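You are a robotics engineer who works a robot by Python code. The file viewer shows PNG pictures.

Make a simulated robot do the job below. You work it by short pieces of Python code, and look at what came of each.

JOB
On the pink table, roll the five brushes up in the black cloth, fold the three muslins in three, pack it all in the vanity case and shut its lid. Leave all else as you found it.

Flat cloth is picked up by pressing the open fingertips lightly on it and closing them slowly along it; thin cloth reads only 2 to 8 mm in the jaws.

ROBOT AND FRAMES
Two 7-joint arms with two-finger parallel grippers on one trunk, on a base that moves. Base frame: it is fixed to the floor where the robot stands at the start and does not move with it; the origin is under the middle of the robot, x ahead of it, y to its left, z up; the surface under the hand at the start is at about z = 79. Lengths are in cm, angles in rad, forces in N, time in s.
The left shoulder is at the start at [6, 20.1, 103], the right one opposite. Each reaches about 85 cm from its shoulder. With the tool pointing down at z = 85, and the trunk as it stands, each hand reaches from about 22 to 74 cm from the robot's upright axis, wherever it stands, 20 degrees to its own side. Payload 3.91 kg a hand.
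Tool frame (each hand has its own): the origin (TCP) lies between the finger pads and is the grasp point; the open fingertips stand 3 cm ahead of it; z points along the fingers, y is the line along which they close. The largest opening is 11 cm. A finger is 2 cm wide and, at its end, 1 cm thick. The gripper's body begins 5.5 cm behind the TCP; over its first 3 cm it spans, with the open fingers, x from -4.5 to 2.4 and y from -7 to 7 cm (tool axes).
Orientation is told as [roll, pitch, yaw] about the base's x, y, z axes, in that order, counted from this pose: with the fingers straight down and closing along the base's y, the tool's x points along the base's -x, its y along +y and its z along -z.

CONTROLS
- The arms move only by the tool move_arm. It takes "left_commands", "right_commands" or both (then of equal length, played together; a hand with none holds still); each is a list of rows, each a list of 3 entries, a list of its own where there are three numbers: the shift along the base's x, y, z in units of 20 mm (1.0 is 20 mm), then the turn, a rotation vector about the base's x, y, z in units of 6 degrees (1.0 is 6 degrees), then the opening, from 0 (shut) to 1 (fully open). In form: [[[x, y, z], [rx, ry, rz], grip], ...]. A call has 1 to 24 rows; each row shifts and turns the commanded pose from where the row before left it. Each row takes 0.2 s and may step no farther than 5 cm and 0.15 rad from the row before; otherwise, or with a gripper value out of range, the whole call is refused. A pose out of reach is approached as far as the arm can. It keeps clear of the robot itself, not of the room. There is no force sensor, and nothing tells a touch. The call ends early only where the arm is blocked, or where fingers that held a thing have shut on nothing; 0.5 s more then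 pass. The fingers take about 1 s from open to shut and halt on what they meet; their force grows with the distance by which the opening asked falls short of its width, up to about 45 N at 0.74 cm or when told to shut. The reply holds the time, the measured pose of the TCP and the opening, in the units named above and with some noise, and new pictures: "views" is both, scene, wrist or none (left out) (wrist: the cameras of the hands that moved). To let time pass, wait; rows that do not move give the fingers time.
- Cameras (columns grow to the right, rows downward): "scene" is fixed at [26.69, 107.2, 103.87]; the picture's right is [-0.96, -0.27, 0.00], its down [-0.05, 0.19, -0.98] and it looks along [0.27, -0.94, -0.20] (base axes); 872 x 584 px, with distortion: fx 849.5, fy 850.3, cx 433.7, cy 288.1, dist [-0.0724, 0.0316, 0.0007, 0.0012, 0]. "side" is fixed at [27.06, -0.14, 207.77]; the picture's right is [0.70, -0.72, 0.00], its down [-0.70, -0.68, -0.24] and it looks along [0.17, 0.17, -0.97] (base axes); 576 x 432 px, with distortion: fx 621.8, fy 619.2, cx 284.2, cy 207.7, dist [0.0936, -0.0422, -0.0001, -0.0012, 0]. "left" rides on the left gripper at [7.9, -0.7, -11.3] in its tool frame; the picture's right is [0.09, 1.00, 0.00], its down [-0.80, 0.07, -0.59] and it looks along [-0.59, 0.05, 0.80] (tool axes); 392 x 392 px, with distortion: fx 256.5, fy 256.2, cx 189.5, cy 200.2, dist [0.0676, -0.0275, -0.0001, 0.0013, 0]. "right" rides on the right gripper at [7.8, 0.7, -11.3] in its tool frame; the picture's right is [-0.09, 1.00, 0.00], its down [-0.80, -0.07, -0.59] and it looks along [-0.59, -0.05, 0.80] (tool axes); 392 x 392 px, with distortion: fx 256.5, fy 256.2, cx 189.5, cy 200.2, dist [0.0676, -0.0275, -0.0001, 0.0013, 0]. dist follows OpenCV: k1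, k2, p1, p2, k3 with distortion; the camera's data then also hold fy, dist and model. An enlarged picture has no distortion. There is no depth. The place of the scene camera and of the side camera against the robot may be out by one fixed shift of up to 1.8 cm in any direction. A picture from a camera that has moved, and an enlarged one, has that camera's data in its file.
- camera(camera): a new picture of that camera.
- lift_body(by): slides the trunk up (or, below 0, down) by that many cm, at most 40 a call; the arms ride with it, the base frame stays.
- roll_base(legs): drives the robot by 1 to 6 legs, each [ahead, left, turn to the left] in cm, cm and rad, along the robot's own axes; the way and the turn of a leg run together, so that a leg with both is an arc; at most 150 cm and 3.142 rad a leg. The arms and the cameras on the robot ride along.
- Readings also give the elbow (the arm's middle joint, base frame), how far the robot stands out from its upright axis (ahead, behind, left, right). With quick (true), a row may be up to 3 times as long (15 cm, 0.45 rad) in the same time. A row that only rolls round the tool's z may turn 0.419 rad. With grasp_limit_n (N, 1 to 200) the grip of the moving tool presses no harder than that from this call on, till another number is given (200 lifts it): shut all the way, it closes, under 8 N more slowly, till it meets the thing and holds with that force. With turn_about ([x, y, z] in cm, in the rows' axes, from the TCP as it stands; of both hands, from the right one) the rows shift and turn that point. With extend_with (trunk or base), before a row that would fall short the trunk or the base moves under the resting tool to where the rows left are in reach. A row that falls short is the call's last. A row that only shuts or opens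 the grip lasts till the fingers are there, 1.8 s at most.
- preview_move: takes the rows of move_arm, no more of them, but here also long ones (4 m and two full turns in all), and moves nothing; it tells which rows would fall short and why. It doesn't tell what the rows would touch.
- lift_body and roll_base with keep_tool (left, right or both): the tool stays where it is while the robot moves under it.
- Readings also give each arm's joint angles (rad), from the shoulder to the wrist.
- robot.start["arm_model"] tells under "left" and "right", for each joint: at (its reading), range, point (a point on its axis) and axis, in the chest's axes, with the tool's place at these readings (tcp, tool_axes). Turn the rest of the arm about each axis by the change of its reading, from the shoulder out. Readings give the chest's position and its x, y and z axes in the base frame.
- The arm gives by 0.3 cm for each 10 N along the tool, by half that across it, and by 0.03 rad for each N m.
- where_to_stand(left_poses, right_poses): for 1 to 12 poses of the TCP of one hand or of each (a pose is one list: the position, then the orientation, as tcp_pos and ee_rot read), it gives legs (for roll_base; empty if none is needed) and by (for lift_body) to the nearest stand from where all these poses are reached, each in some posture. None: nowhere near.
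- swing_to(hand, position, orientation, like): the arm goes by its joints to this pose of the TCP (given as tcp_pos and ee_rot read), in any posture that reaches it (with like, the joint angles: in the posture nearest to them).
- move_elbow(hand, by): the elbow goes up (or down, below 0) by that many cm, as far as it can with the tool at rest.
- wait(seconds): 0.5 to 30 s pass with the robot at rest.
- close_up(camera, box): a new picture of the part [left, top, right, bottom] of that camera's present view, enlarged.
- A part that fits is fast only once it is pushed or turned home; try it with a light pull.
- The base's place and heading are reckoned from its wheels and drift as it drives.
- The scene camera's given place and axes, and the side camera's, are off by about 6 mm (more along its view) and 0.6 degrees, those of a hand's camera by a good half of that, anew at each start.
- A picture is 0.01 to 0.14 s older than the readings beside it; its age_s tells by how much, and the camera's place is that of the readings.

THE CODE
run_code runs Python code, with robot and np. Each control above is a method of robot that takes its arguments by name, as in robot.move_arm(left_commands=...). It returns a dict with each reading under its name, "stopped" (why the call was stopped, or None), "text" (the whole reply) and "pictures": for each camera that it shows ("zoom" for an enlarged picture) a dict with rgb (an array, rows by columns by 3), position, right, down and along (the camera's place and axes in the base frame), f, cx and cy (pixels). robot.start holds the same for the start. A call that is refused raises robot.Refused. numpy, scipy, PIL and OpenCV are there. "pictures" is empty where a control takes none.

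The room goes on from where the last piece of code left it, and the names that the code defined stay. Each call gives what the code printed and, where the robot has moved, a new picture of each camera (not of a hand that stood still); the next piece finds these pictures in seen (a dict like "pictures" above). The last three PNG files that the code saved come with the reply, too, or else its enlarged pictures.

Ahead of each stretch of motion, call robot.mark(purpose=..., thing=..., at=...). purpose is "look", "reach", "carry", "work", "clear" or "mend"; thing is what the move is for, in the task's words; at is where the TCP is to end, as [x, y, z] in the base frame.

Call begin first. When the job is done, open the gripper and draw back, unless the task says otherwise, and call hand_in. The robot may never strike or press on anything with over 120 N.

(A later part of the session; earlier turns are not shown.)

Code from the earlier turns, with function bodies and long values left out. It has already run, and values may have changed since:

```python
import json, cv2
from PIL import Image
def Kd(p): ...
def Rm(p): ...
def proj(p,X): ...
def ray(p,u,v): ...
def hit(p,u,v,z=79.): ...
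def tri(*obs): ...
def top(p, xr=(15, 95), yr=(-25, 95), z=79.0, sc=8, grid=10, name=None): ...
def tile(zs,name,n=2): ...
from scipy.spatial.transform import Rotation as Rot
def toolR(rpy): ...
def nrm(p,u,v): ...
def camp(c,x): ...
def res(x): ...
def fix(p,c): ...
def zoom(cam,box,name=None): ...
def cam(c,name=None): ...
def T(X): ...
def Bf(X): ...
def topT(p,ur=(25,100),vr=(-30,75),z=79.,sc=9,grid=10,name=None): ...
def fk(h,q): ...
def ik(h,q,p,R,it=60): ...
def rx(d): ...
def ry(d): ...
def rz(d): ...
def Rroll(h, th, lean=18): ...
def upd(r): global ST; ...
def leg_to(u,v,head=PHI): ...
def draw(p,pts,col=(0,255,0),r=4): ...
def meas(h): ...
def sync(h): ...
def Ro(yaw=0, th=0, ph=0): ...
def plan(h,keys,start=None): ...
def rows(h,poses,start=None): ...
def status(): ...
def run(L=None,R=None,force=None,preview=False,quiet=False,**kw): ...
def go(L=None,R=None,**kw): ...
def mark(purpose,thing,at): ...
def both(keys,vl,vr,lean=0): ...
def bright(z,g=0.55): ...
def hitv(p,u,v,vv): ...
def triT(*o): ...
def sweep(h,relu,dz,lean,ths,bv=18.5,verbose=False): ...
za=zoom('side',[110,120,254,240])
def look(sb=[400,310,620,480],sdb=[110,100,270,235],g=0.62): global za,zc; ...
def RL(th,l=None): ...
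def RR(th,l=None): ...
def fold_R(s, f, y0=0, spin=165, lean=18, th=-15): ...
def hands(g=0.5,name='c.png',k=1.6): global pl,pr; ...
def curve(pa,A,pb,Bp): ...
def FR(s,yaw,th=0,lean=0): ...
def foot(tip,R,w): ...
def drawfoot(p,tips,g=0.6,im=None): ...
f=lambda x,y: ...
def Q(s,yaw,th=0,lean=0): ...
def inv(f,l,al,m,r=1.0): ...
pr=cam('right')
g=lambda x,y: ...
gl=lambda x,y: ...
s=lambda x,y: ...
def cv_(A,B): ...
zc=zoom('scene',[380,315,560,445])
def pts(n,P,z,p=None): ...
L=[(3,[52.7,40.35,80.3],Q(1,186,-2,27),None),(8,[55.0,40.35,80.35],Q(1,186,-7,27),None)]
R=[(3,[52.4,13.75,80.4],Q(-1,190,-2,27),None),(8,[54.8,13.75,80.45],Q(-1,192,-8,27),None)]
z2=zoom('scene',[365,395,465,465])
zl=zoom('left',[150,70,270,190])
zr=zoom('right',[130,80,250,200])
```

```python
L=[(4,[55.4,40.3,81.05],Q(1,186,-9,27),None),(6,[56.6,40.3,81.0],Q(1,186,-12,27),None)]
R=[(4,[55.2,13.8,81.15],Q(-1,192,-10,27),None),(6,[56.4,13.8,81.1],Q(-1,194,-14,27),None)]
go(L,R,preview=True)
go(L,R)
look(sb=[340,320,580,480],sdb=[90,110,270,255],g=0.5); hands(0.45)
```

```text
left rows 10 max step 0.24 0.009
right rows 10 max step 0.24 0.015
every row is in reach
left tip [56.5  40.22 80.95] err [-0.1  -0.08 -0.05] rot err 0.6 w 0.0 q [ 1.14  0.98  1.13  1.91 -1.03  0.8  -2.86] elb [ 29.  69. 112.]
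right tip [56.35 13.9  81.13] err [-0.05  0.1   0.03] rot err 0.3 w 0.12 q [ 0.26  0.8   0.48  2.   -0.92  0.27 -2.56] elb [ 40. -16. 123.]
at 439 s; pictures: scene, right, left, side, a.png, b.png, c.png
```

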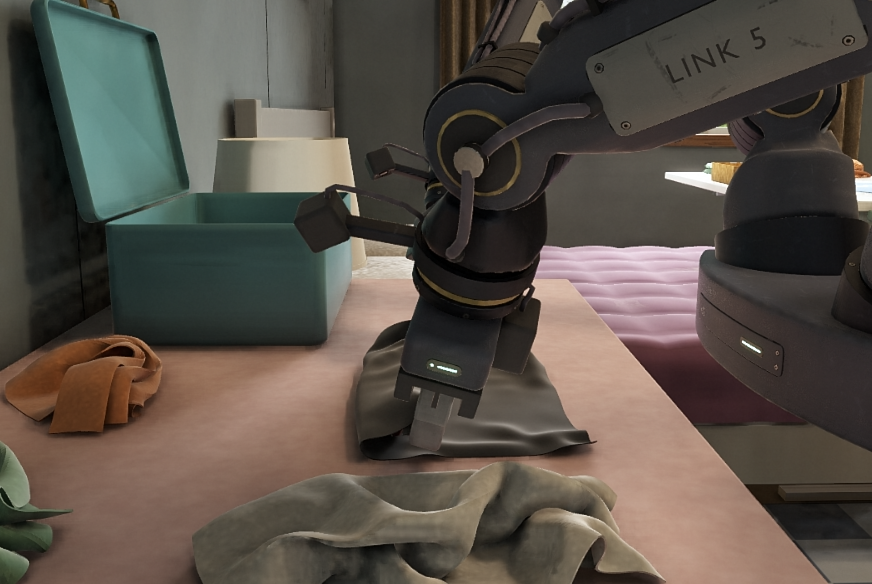

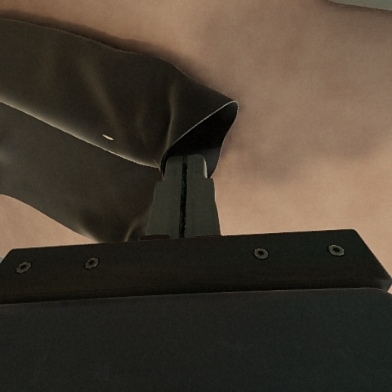

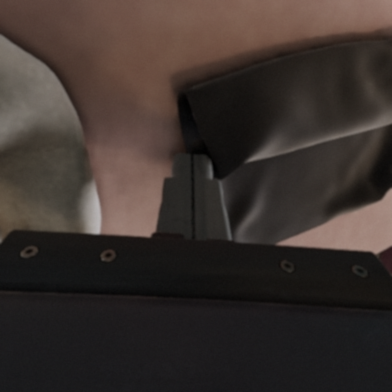

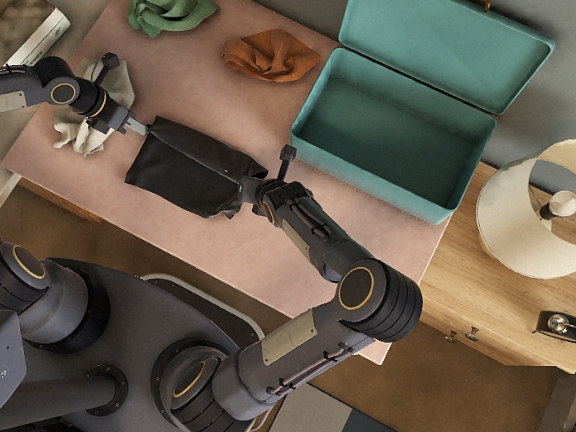

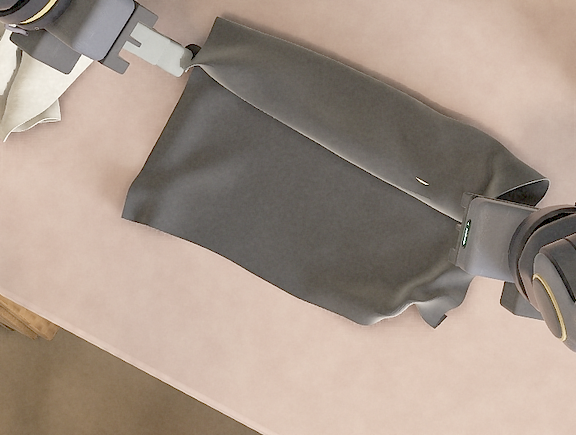

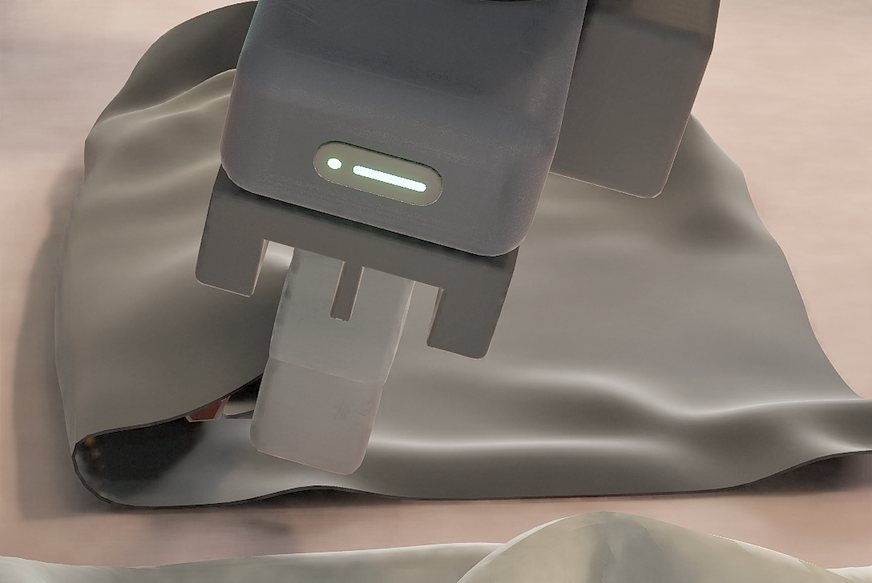

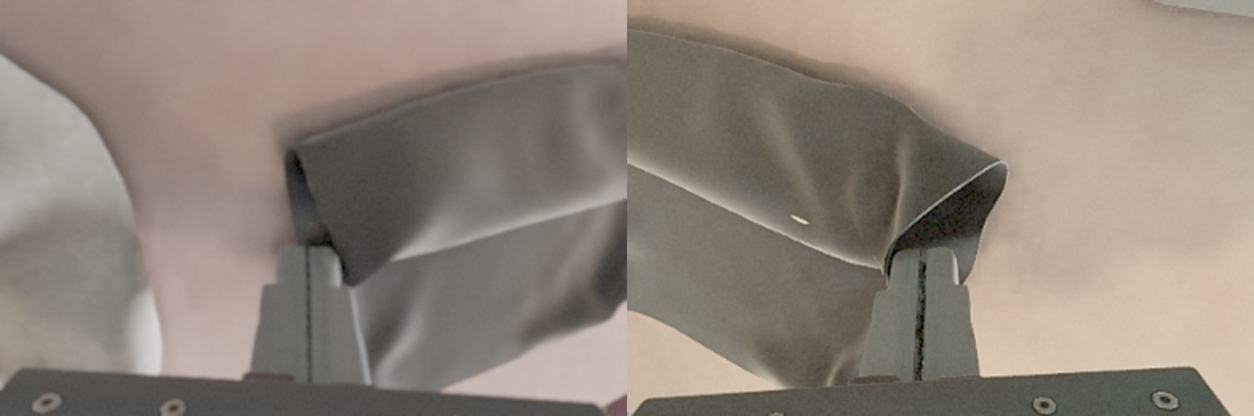

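```python
print('cream poke',triT((za,422,181),(pr,*f(800,219))))
pts('fold',[(218,17),(290,45),(370,78),(430,108),(490,137),(548,180)],80.2)
for X,e in curve(za,[(225,88),(280,122),(340,155),(400,188),(455,218)],pr,[f(628,162),f(700,197),f(780,237),f(840,261),f(884,270)]): print('front',X.round(2),round(e,2))
pts('near',[(122,217),(200,245),(270,283),(320,306),(365,325),(435,327)],79.3)
print('red',hitv(zc,207,402,36.5))
z2=zoom('scene',[350,395,450,465]); Image.fromarray(bright(z2,0.35)).save('b.png')
```

```text
cream poke (array([56.5 , 20.37, 81.34]), [0.15, 0.15])
fold [(60.9, 39.9), (61.5, 34.2), (62.0, 27.8), (62.0, 22.9), (62.0, 18.0), (61.1, 12.8)]
front [55.69 36.68 78.35] 1.28
front [55.76 31.61 80.94] 0.12
front [55.6  26.54 81.35] 0.0
front [55.4  21.55 81.56] 0.01
front [55.38 17.18 81.01] 0.0
near [(44.8, 38.6), (45.6, 32.6), (45.5, 26.8), (45.7, 22.8), (46.0, 19.4), (48.1, 14.9)]
red [58.6  36.5  79.85]
at 439 s; pictures: b.png
```

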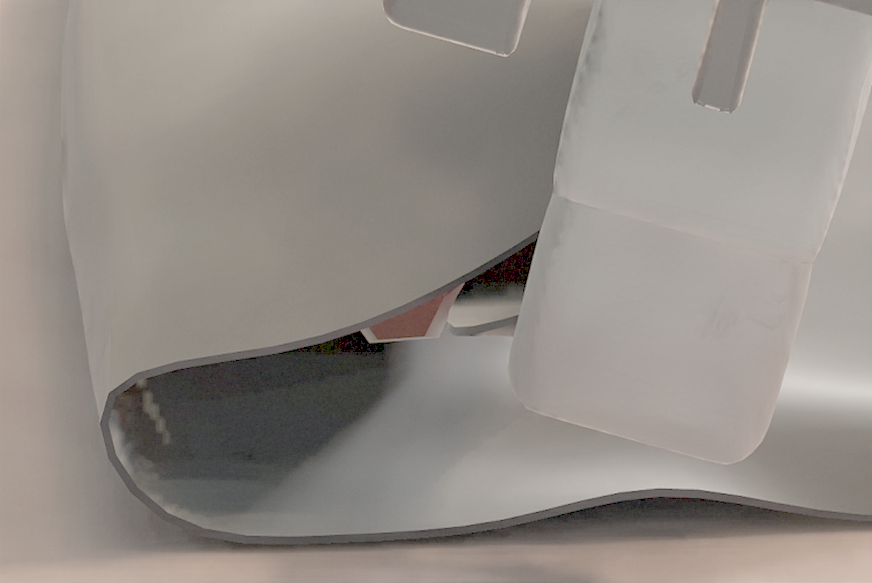

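```python
L=[(4,[56.7,40.2,80.1],Q(1,186,-10,27),None),(2,[56.7,40.5,80.3],None,1.4)]
R=[(4,[56.5,13.9,80.2],Q(-1,194,-13,27),None),(2,[56.5,13.6,80.4],None,1.4)]
go(L,R,force=200,quiet=True)
mark('reach','near corners of the black cloth',[46,38,80])
L=[(3,[56.2,42.6,83.2],Q(1,182,-9,25),1.6),(8,[47,40.5,85.5],Q(1,125,0,3),3.2)]
R=[(3,[55.8,11.5,83.2],Q(-1,188,-12,25),1.6),(8,[48,14,85.5],Q(-1,128,0,3),3.2)]
go(L,R,force=200)
look(sb=[350,320,620,480],sdb=[110,95,270,235],g=0.5)
zl=zoom('left',[70,20,310,260]); zr=zoom('right',[70,20,310,260])
tile([cv2.resize(bright(p,0.45),None,fx=1.8,fy=1.8,interpolation=cv2.INTER_CUBIC) for p in(zl,zr)],'c.png')
```

```text
left tip [46.95 40.45 85.53] err [-0.05 -0.05  0.03] rot err 0.3 w 3.2 q [ 0.77  0.49  0.87  2.16 -0.92  0.9  -1.45] elb [ 28.  59. 127.]
right tip [47.92 14.07 85.48] err [-0.08  0.07 -0.02] rot err 0.2 w 3.03 q [-0.35  0.63  0.15  2.   -0.54  0.73 -1.31] elb [ 35.  -5. 131.]
at 444 s; pictures: scene, right, left, side, a.png, b.png, c.png
```

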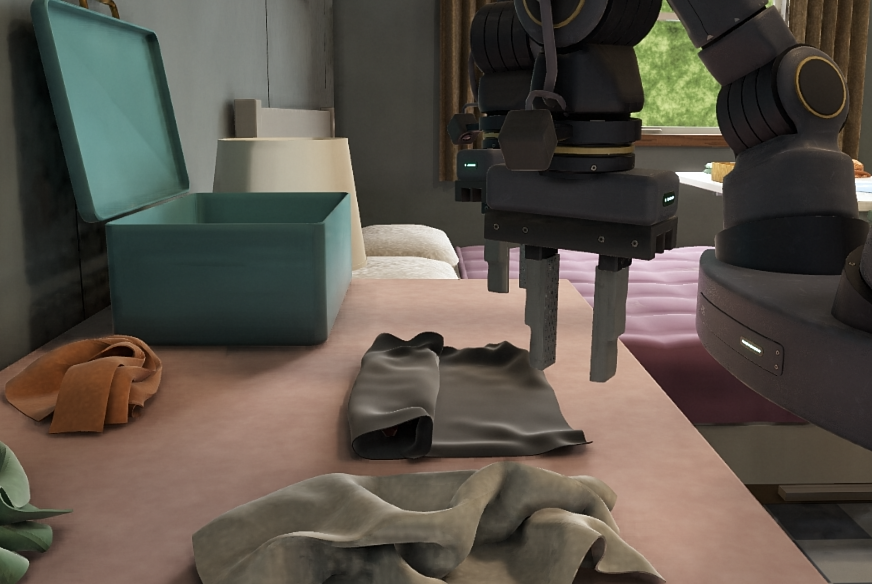

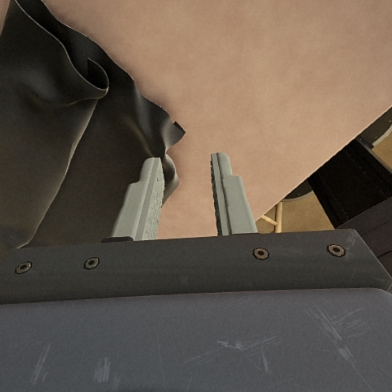

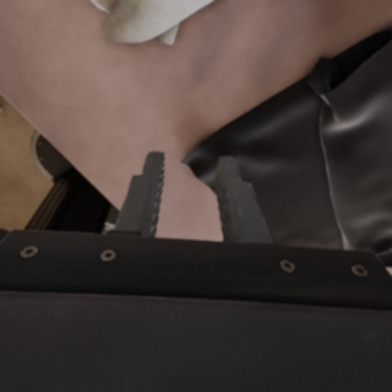

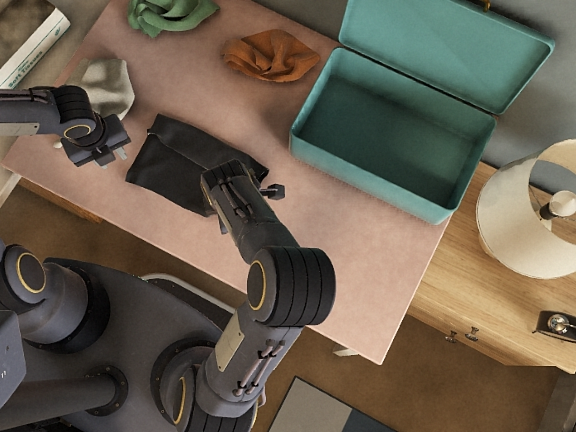

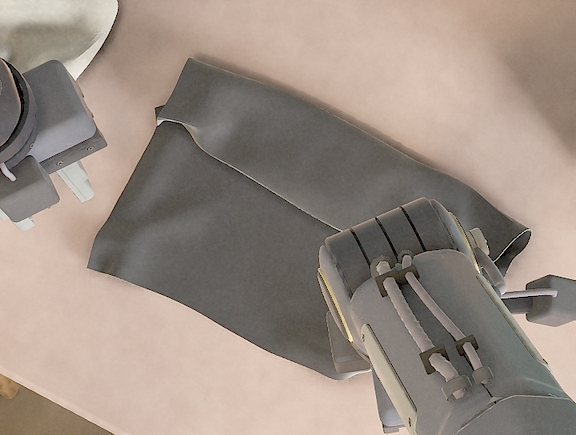

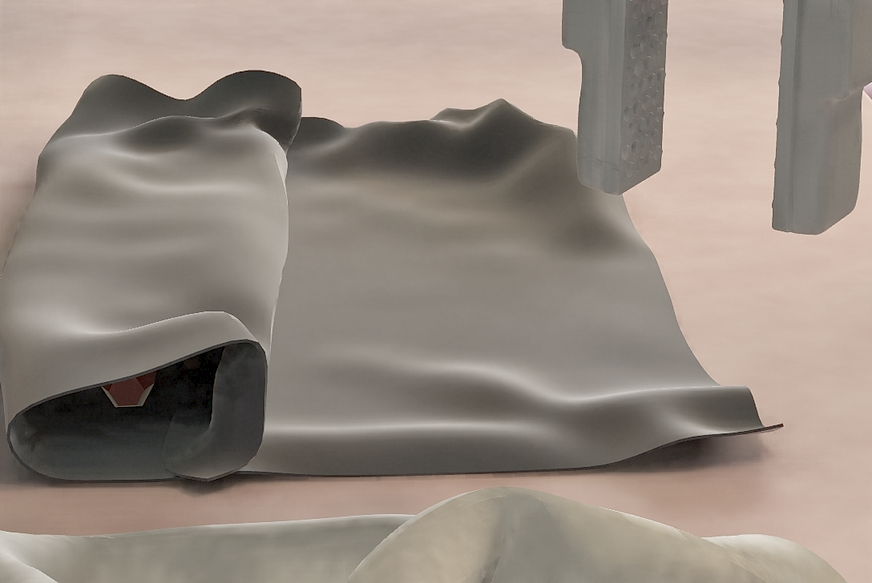

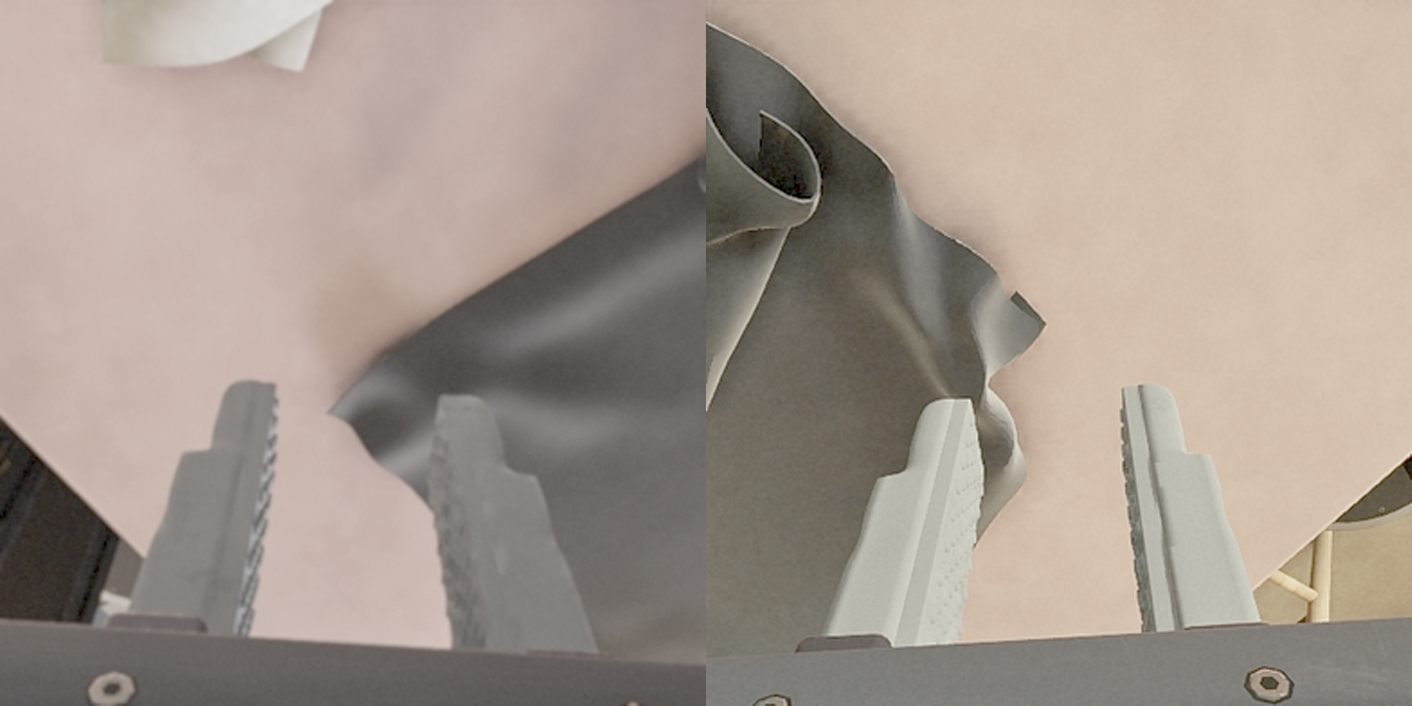

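```python
print('L tip',triT((za,88,267),(zc,783,426),(zl,*gl(329,412))))
print('L ridge',triT((zc,750,388),(zl,*gl(385,468))))
zr2=zoom('right',[130,80,220,210]); z2=zoom('scene',[465,325,565,385])
Image.fromarray(cv2.resize(bright(zr2,0.42),None,fx=2,fy=2,interpolation=cv2.INTER_CUBIC)).save('c.png'); Image.fromarray(bright(z2,0.5)).save('b.png')
for p in[(1046,323),(1016,292),(1010,298),(990,385),(1025,470),(975,315),(995,272)]: print(p,[T(hit(zr,*g(*p),z)).round(1)[:2] for z in(79.2,80,80.6)])
pts('fold',[(189,59),(270,88),(350,122),(410,157),(470,188),(531,230)],80.2)
pts('front',[(160,121),(205,153),(270,190),(340,230)],80.2)
```

```text
L tip (array([45.04, 38.4 , 79.75]), [0.06, 0.09, 0.07])
L ridge (array([45.29, 35.56, 79.45]), [0.15, 0.15])
(1046, 323) [array([48.1, 14.7]), array([48.3, 14.4]), array([48.4, 14.2])]
(1016, 292) [array([49.3, 14.4]), array([49.4, 14.1]), array([49.5, 13.9])]
(1010, 298) [array([49.4, 14.7]), array([49.5, 14.3]), array([49.6, 14.1])]
(990, 385) [array([48.5, 17.3]), array([48.6, 16.9]), array([48.7, 16.6])]
(1025, 470) [array([46. , 19.4]), array([46.3, 18.9]), array([46.5, 18.5])]
(975, 315) [array([49.9, 15.6]), array([50. , 15.3]), array([50.1, 15. ])]
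(995, 272) [array([50.1, 14.3]), array([50.1, 14. ]), array([50.2, 13.7])]
fold [(61.4, 39.9), (62.1, 33.8), (62.5, 27.6), (62.2, 22.6), (62.2, 17.9), (61.4, 12.7)]
front [(56.4, 39.3), (55.9, 35.4), (55.6, 30.0), (55.3, 24.3)]
at 444 s; pictures: c.png, b.png
```

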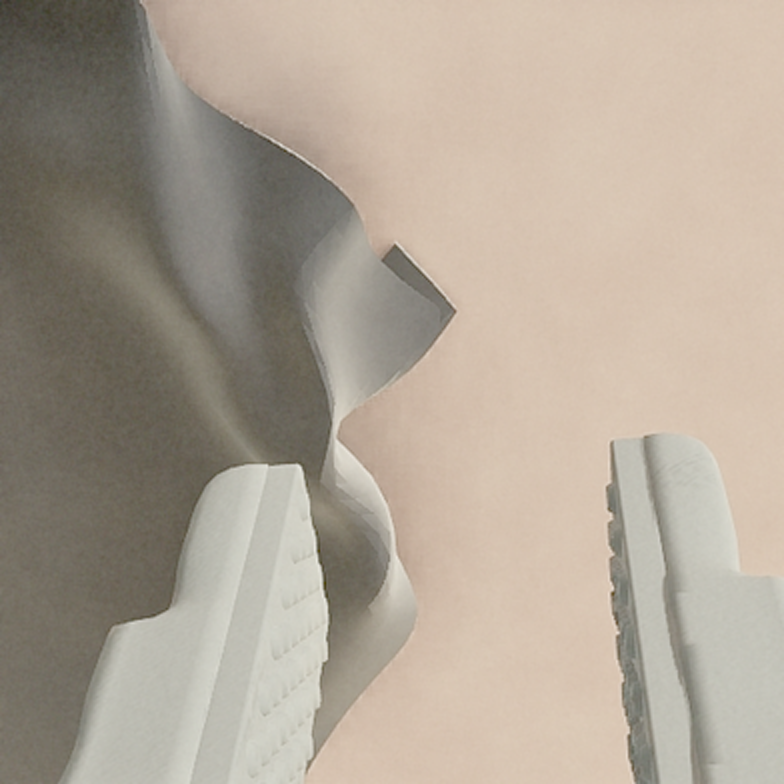

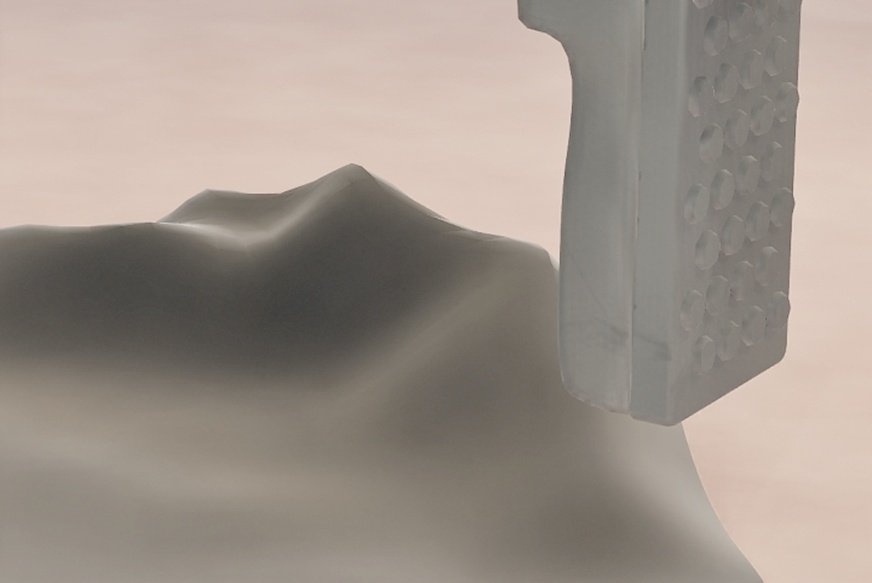

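```python
def tiltR(d,deg,yaw):
    d=np.array([d[0],d[1],0.]); d/=np.linalg.norm(d)
    return Rot.from_rotvec(np.radians(deg)*np.array([-d[1],d[0],0])).as_matrix()@Ro(yaw)
XL=np.array([45.04,38.4,79.75]); dL=np.array([-0.75,0.66,0]); RL=tiltR(dL,12,-131)
XR=np.array([48.65,14.5,79.15]); RR=Ro(53)
mark('reach','near corners of the black cloth',XL)
go([(5,XL-0.9*dL+[0,0,4],RL,3.2),(5,XL-1.0*dL+[0,0,2.0],RL,3.2)],[(10,XR+[0,0,2.8],RR,3.2)],force=200)
zl=zoom('left',[90,70,290,270]); zr=zoom('right',[90,70,290,270])
tl=[(XL-1.15*dL+[0,0,-0.08],RL,3.2)]; tr=[(XR,RR,3.0)]
tile([cv2.resize(drawfoot(zl,tl,0.45),None,fx=1.8,fy=1.8),cv2.resize(drawfoot(zr,tr,0.45),None,fx=1.8,fy=1.8)],'c.png')
```

```text
left tip [45.69 37.74 81.8 ] err [-0.1   0.    0.05] rot err 0.2 w 3.2 q [ 0.74  0.52  0.76  2.35 -1.24  0.58 -1.26] elb [ 29.  59. 127.]
right tip [48.65 14.56 81.89] err [-0.    0.06 -0.06] rot err 0.5 w 3.03 q [-0.65  0.76 -0.21  1.97 -0.3   0.6  -0.18] elb [ 35.   3. 131.]
at 446 s; pictures: scene, right, left, side, c.png
```

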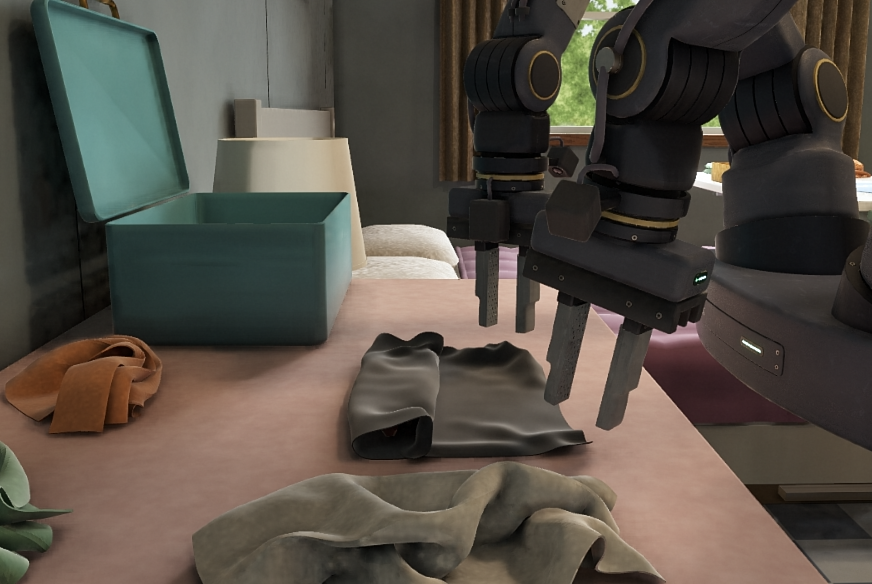

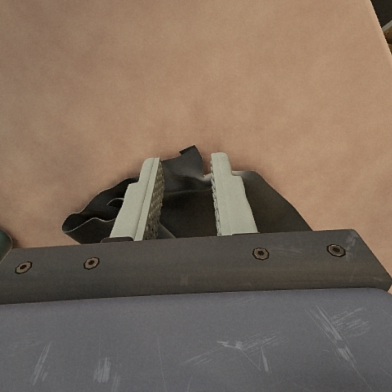

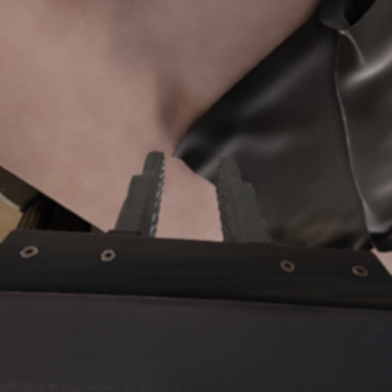

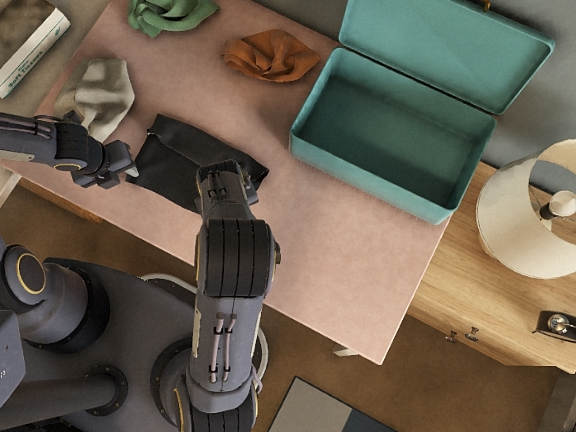

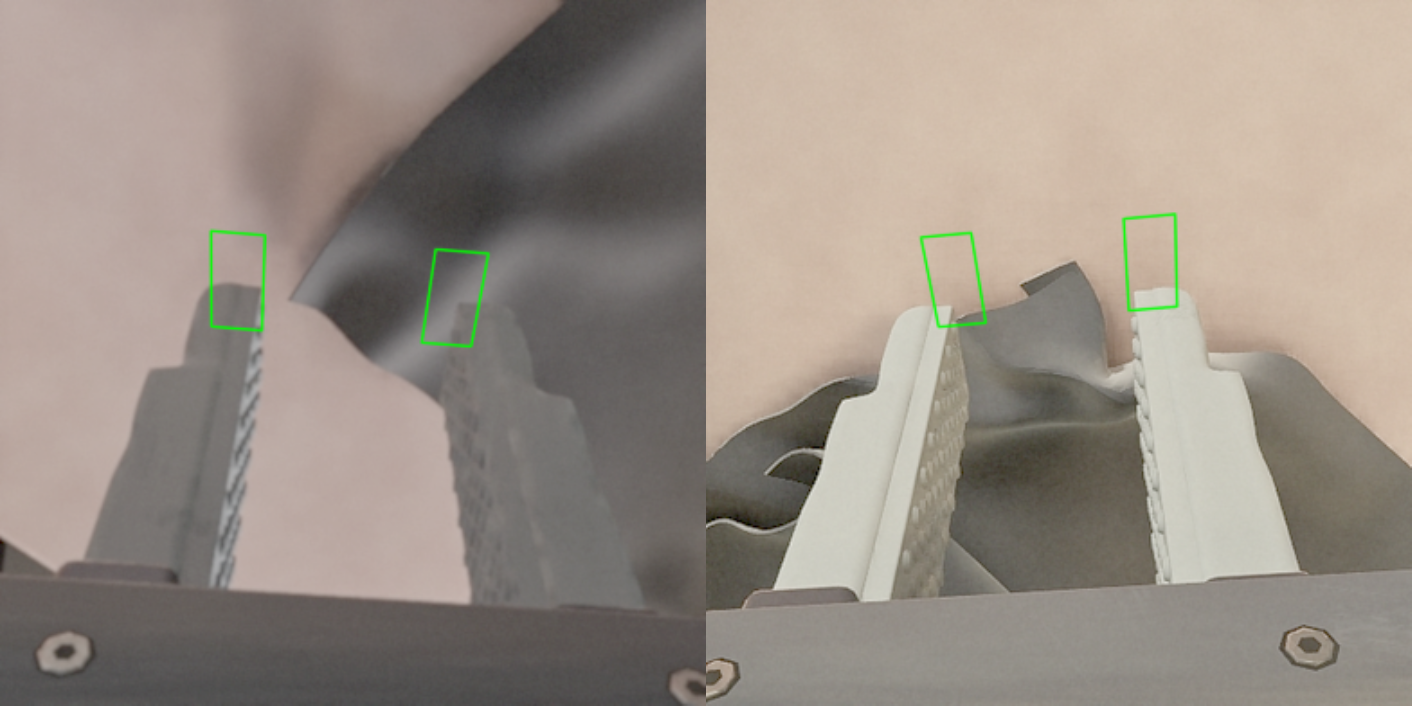

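```python
XR=np.array([48.95,15.1,79.08])
go([(4,XL-1.15*dL+[0,-0.15,-0.08],RL,3.2)],[(4,XR,RR,3.0)],force=200,quiet=True)
go([(4,XL-1.7*dL+[0,-0.1,0.0],None,2.0),(4,XL-2.3*dL+[0,0,0.2],None,0.5),(1,None,None,0)],[(8,XR,None,0.5),(1,None,None,0)],force=200)
look(sb=[480,340,640,470],sdb=[110,95,270,235],g=0.5); hands(0.45)
```

```text
left tip [46.75 36.85 80.13] err [-0.02 -0.03  0.18] rot err 0.4 w 0.12 q [ 0.69  0.61  0.71  2.32 -1.38  0.58 -1.13] elb [ 32.  59. 125.]
right tip [48.9  15.19 79.12] err [-0.05  0.09  0.04] rot err 0.2 w 0.2 q [-0.63  0.85 -0.21  1.95 -0.3   0.54 -0.17] elb [ 37.   4. 129.]
at 452 s; pictures: scene, right, left, side, a.png, b.png, c.png
```

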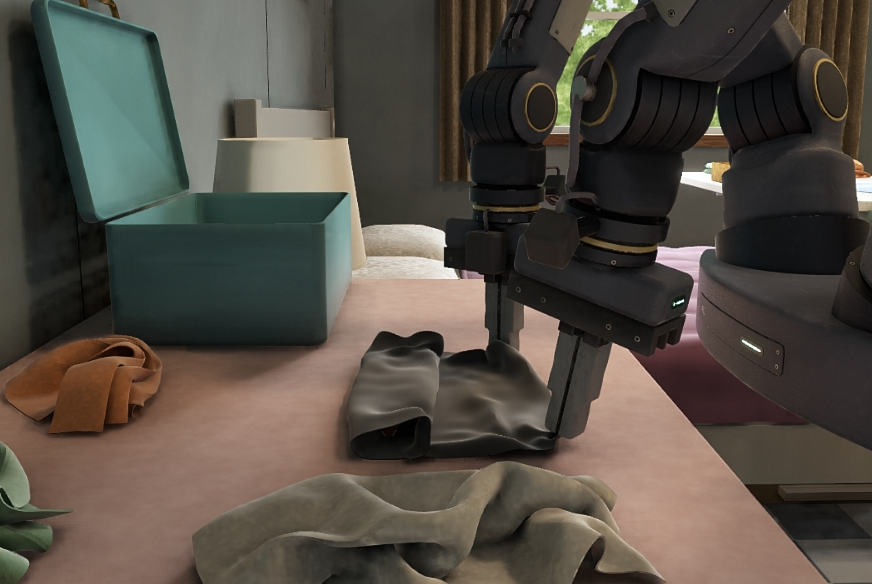

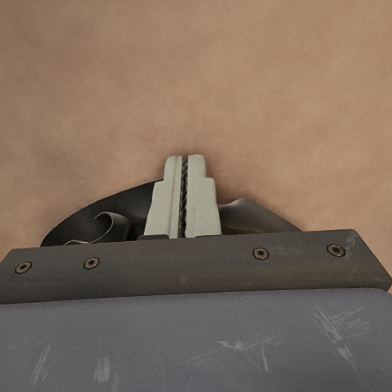

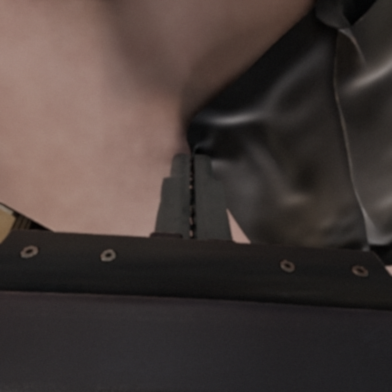

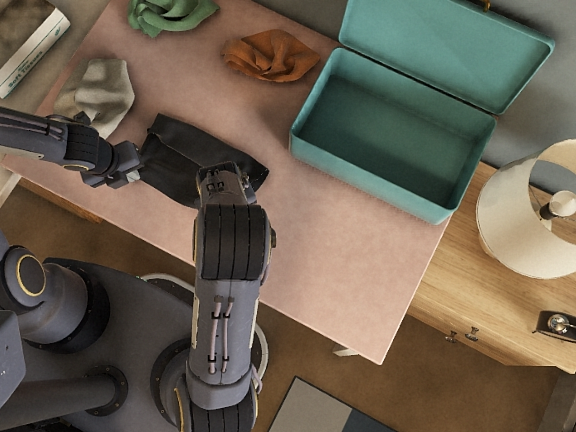

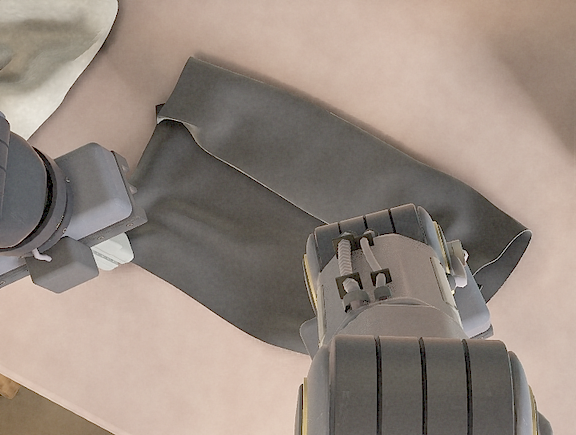

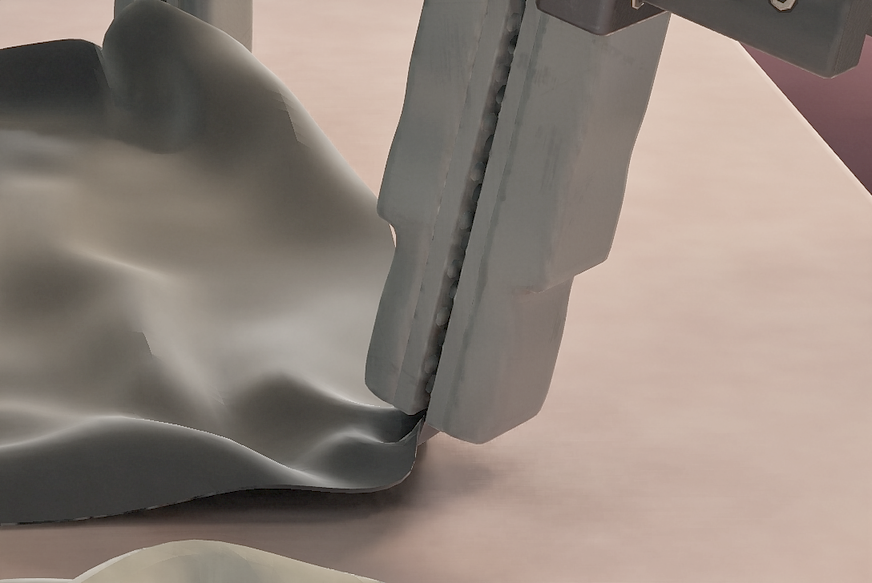

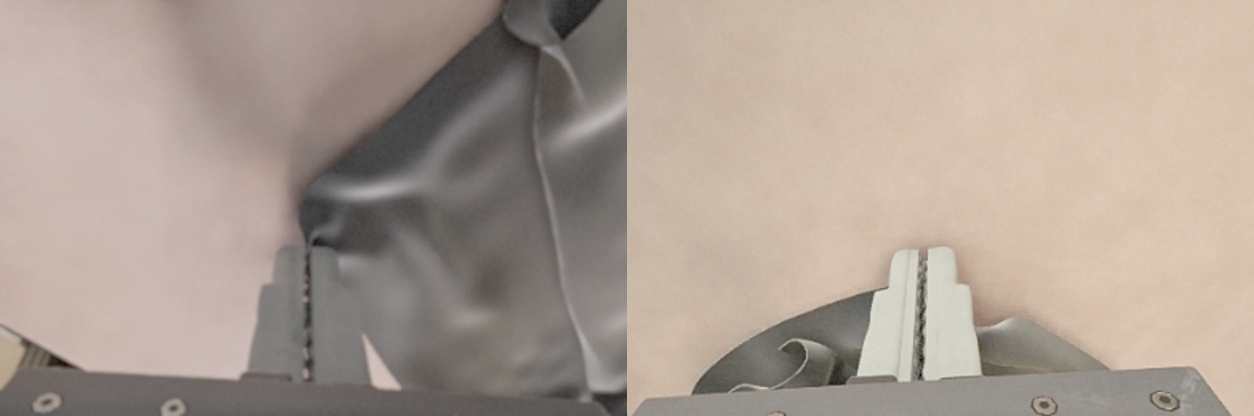

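```python
mark('work','black cloth: wrap the free end round the roll',[58,39,80])
L=[(4,[45.0,37.8,80.9],Q(1,131,-6,10),None),(7,[41.0,38.4,81.2],Q(1,128,-3,12),None)]
R=[(4,[46.3,15.0,80.8],Q(-1,50,-3,4),None),(7,[41.5,14.8,81.2],Q(-1,46,-3,8),None)]
go(L,R)
look(sb=[400,330,690,480],sdb=[100,110,270,245],g=0.5); hands(0.45)
```

```text
left tip [40.9  38.35 81.27] err [-0.1  -0.05  0.07] rot err 0.5 w 0.12 q [ 0.93  0.5   0.84  2.41 -1.06  0.56 -1.45] elb [ 27.  60. 126.]
right tip [41.42 14.84 81.23] err [-0.08  0.04  0.03] rot err 0.1 w 0.2 q [-0.71  0.67 -0.23  2.28 -0.26  0.28 -0.04] elb [ 32.   2. 133.]
at 455 s; pictures: scene, right, left, side, a.png, b.png, c.png
```

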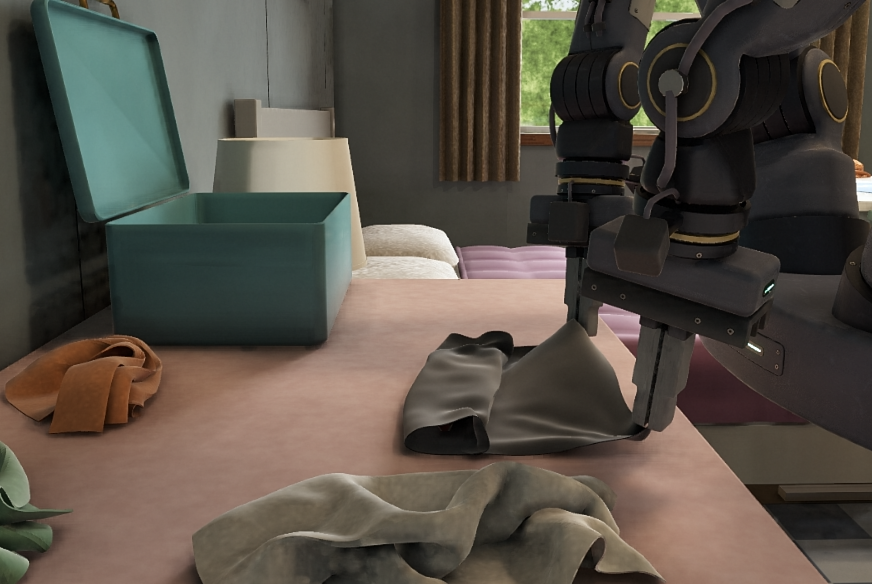

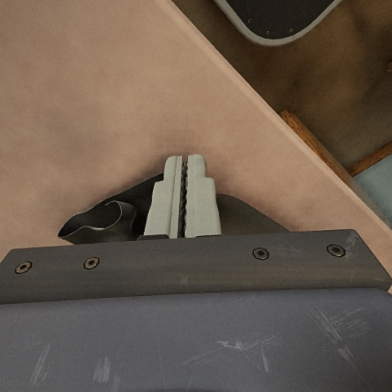

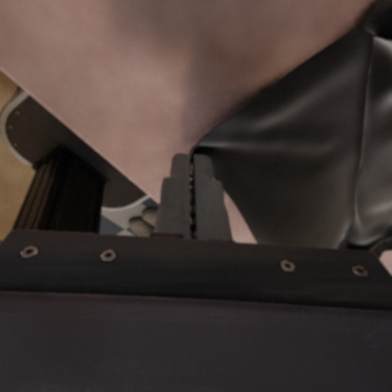

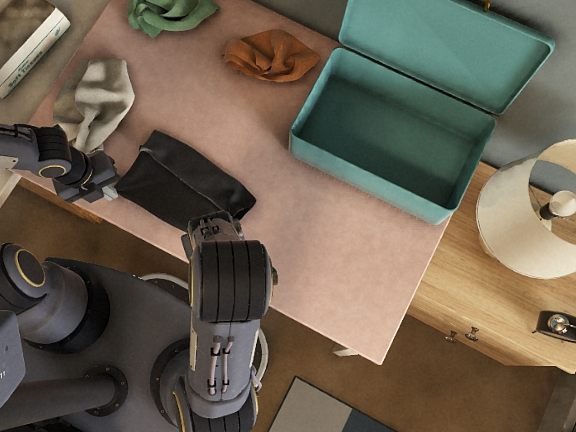

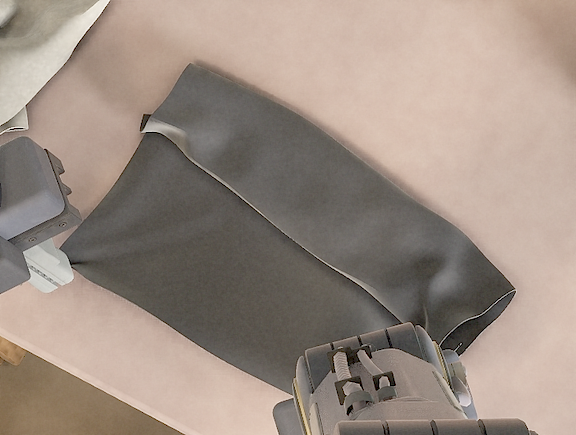

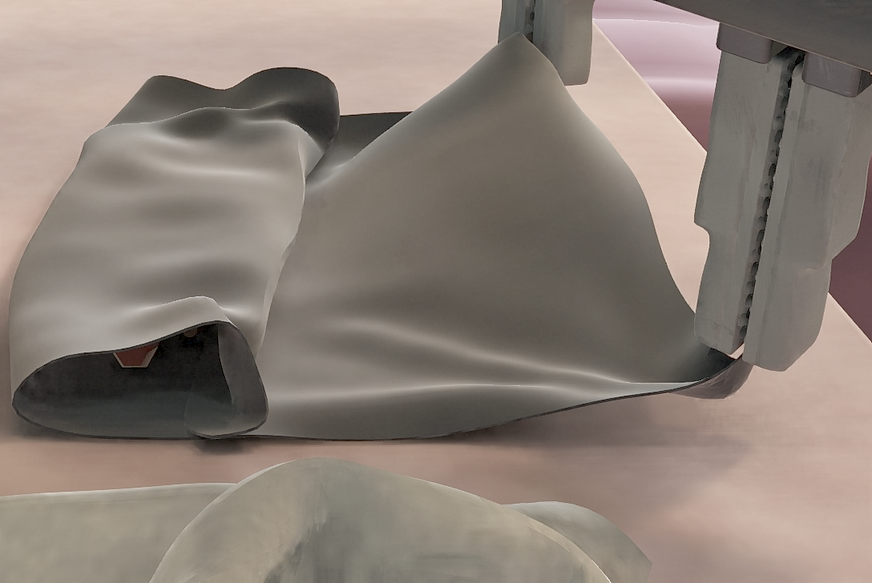

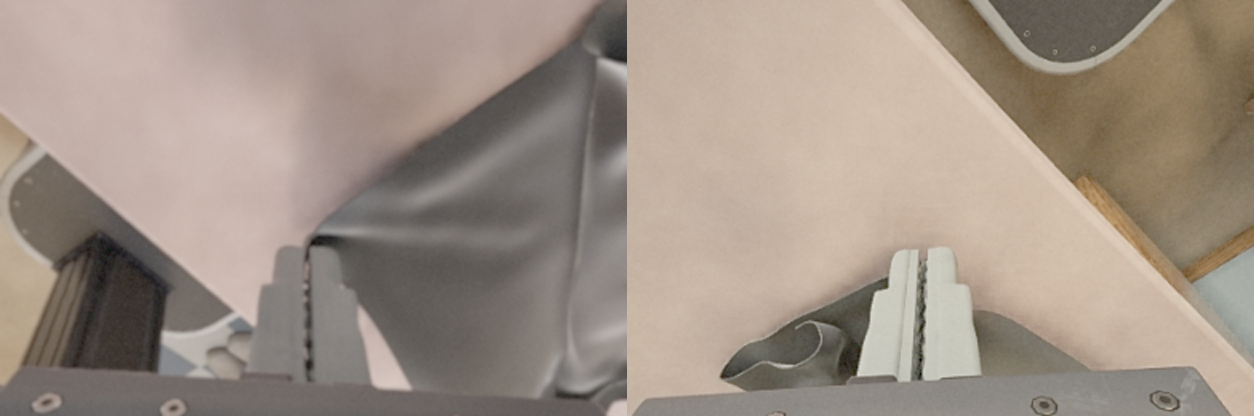

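```python
pts('fold',[(190,63),(270,100),(350,150),(420,203),(470,240),(515,290)],80.2)
pts('front',[(143,131),(185,152),(240,200),(300,245),(360,283),(405,325)],80.2)
pts('near',[(75,270),(150,314),(220,357),(290,395)],80.0)
```

```text
fold [(57.9, 38.7), (58.1, 32.6), (57.5, 26.2), (56.5, 20.2), (55.8, 16.1), (54.1, 11.8)]
front [(52.3, 39.0), (52.3, 35.8), (51.1, 30.9), (50.3, 25.8), (49.8, 21.1), (48.7, 17.1)]
near [(42.0, 38.1), (41.7, 32.2), (41.3, 26.7), (41.2, 21.4)]
at 455 s; pictures: none, as the robot has not moved
```

```python
def inv2(f,l,al,m,r=1.1):
    a=np.radians(al); s=l-m-r*a
    return [f-r*np.sin(a)-s*np.cos(a),80.0-r*np.cos(a)+s*np.sin(a)]
L=[];R=[]
for n,al,m,k,ln in[(5,45,0.9,0.2,14),(5,85,1.3,0.42,16),(5,125,1.1,0.64,18),(5,155,0.6,0.86,20)]:
    a=inv2(53.0,11.6,al,m); b=inv2(49.4,8.6,al,m*0.7)
    L.append((n,[a[0],38.3-0.6*k,a[1]],Q(1,128-178*k,0,ln),None)); R.append((n,[b[0],14.8-0.3*k,b[1]],Q(-1,46-176*k,0,ln-2),None))
print([np.round(k[1],1).tolist() for k in L],[np.round(k[1],1).tolist() for k in R])
go(L,R,preview=True)
go(L,R)
look(sb=[360,290,620,480],sdb=[100,110,270,245],g=0.5); hands(0.45)
```

```text
[[45.3, 38.2, 86.2], [51.1, 38.0, 88.5], [56.7, 37.9, 87.3], [59.8, 37.8, 84.4]] [[43.6, 14.7, 84.2], [47.8, 14.7, 85.9], [51.6, 14.6, 85.1], [53.7, 14.5, 83.2]]
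left rows 20 max step 1.53 0.137
right rows 20 max step 0.99 0.135
every row is in reach
left tip [59.6  37.21 84.49] err [-0.2  -0.57  0.11] rot err 1.3 w 0.11 q [ 0.43  0.68  0.4   1.67 -0.31  0.85  0.54] elb [ 36.  55. 125.]
right tip [53.66 15.01 83.27] err [0.01 0.47 0.07] rot err 0.8 w 0.2 q [-0.73  0.82 -0.62  1.88  0.7   0.68  1.52] elb [ 35.   5. 130.]
at 460 s; pictures: scene, right, left, side, a.png, b.png, c.png
```

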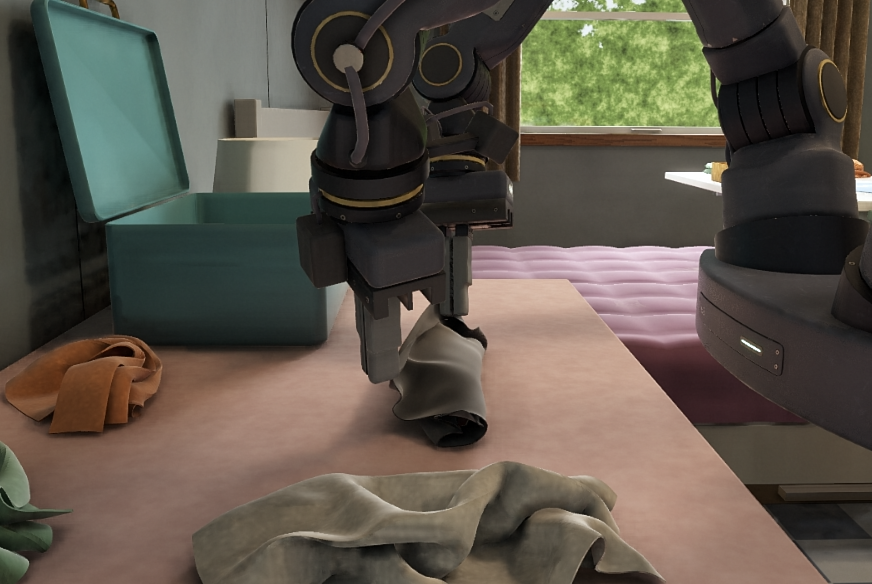

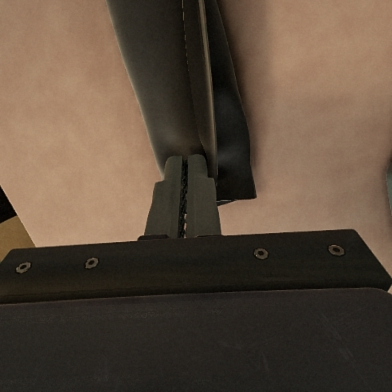

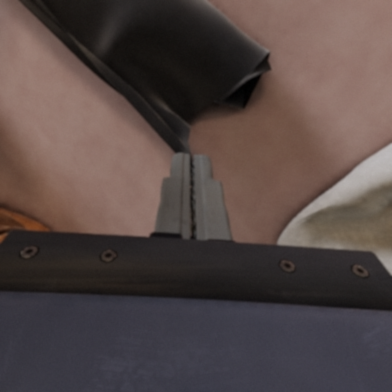

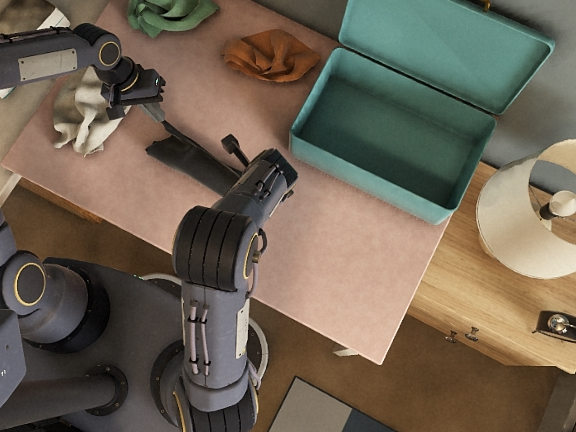

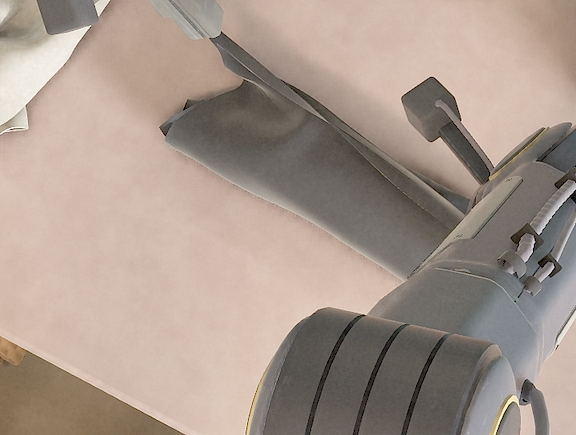

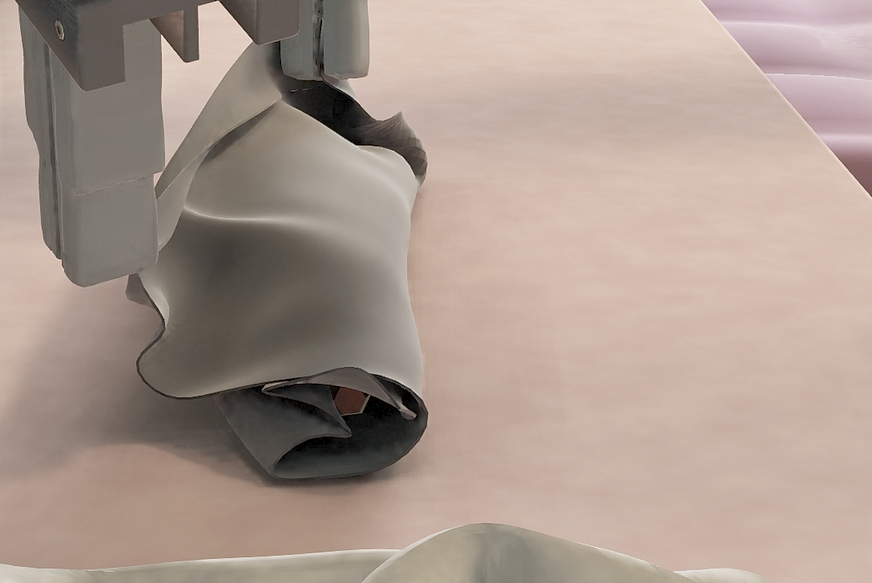

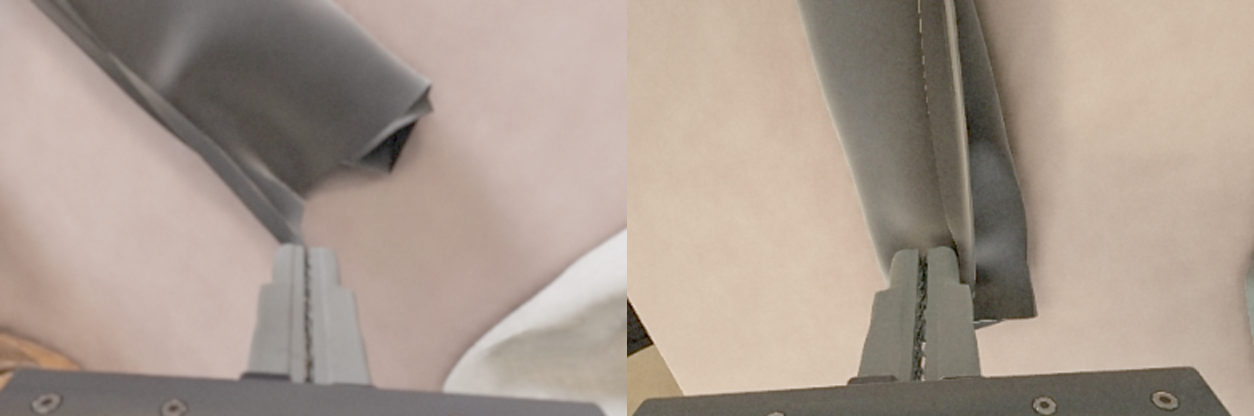

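```python
L=[(3,[59.6,36.4,83.8],Q(1,-35,0,20),None),(4,[59.5,36.3,82.2],Q(1,-55,4,20),None)]
R=[(3,[54.3,15.5,83.0],Q(-1,-115,0,18),None),(4,[55.6,15.3,82.3],Q(-1,-135,4,18),None)]
go(L,R)
look(sb=[360,290,560,460],sdb=[110,105,260,220],g=0.5); hands(0.45)
```

```text
left tip [59.37 36.22 82.19] err [-0.13 -0.08 -0.01] rot err 0.4 w 0.11 q [ 0.29  0.74  0.23  1.64 -0.21  0.86  1.02] elb [ 39.  53. 124.]
right tip [55.54 15.4  82.22] err [-0.06  0.1  -0.08] rot err 0.5 w 0.2 q [-0.75  0.95 -0.72  1.75  0.79  0.85  2.02] elb [ 37.   9. 128.]
at 462 s; pictures: scene, right, left, side, a.png, b.png, c.png
```

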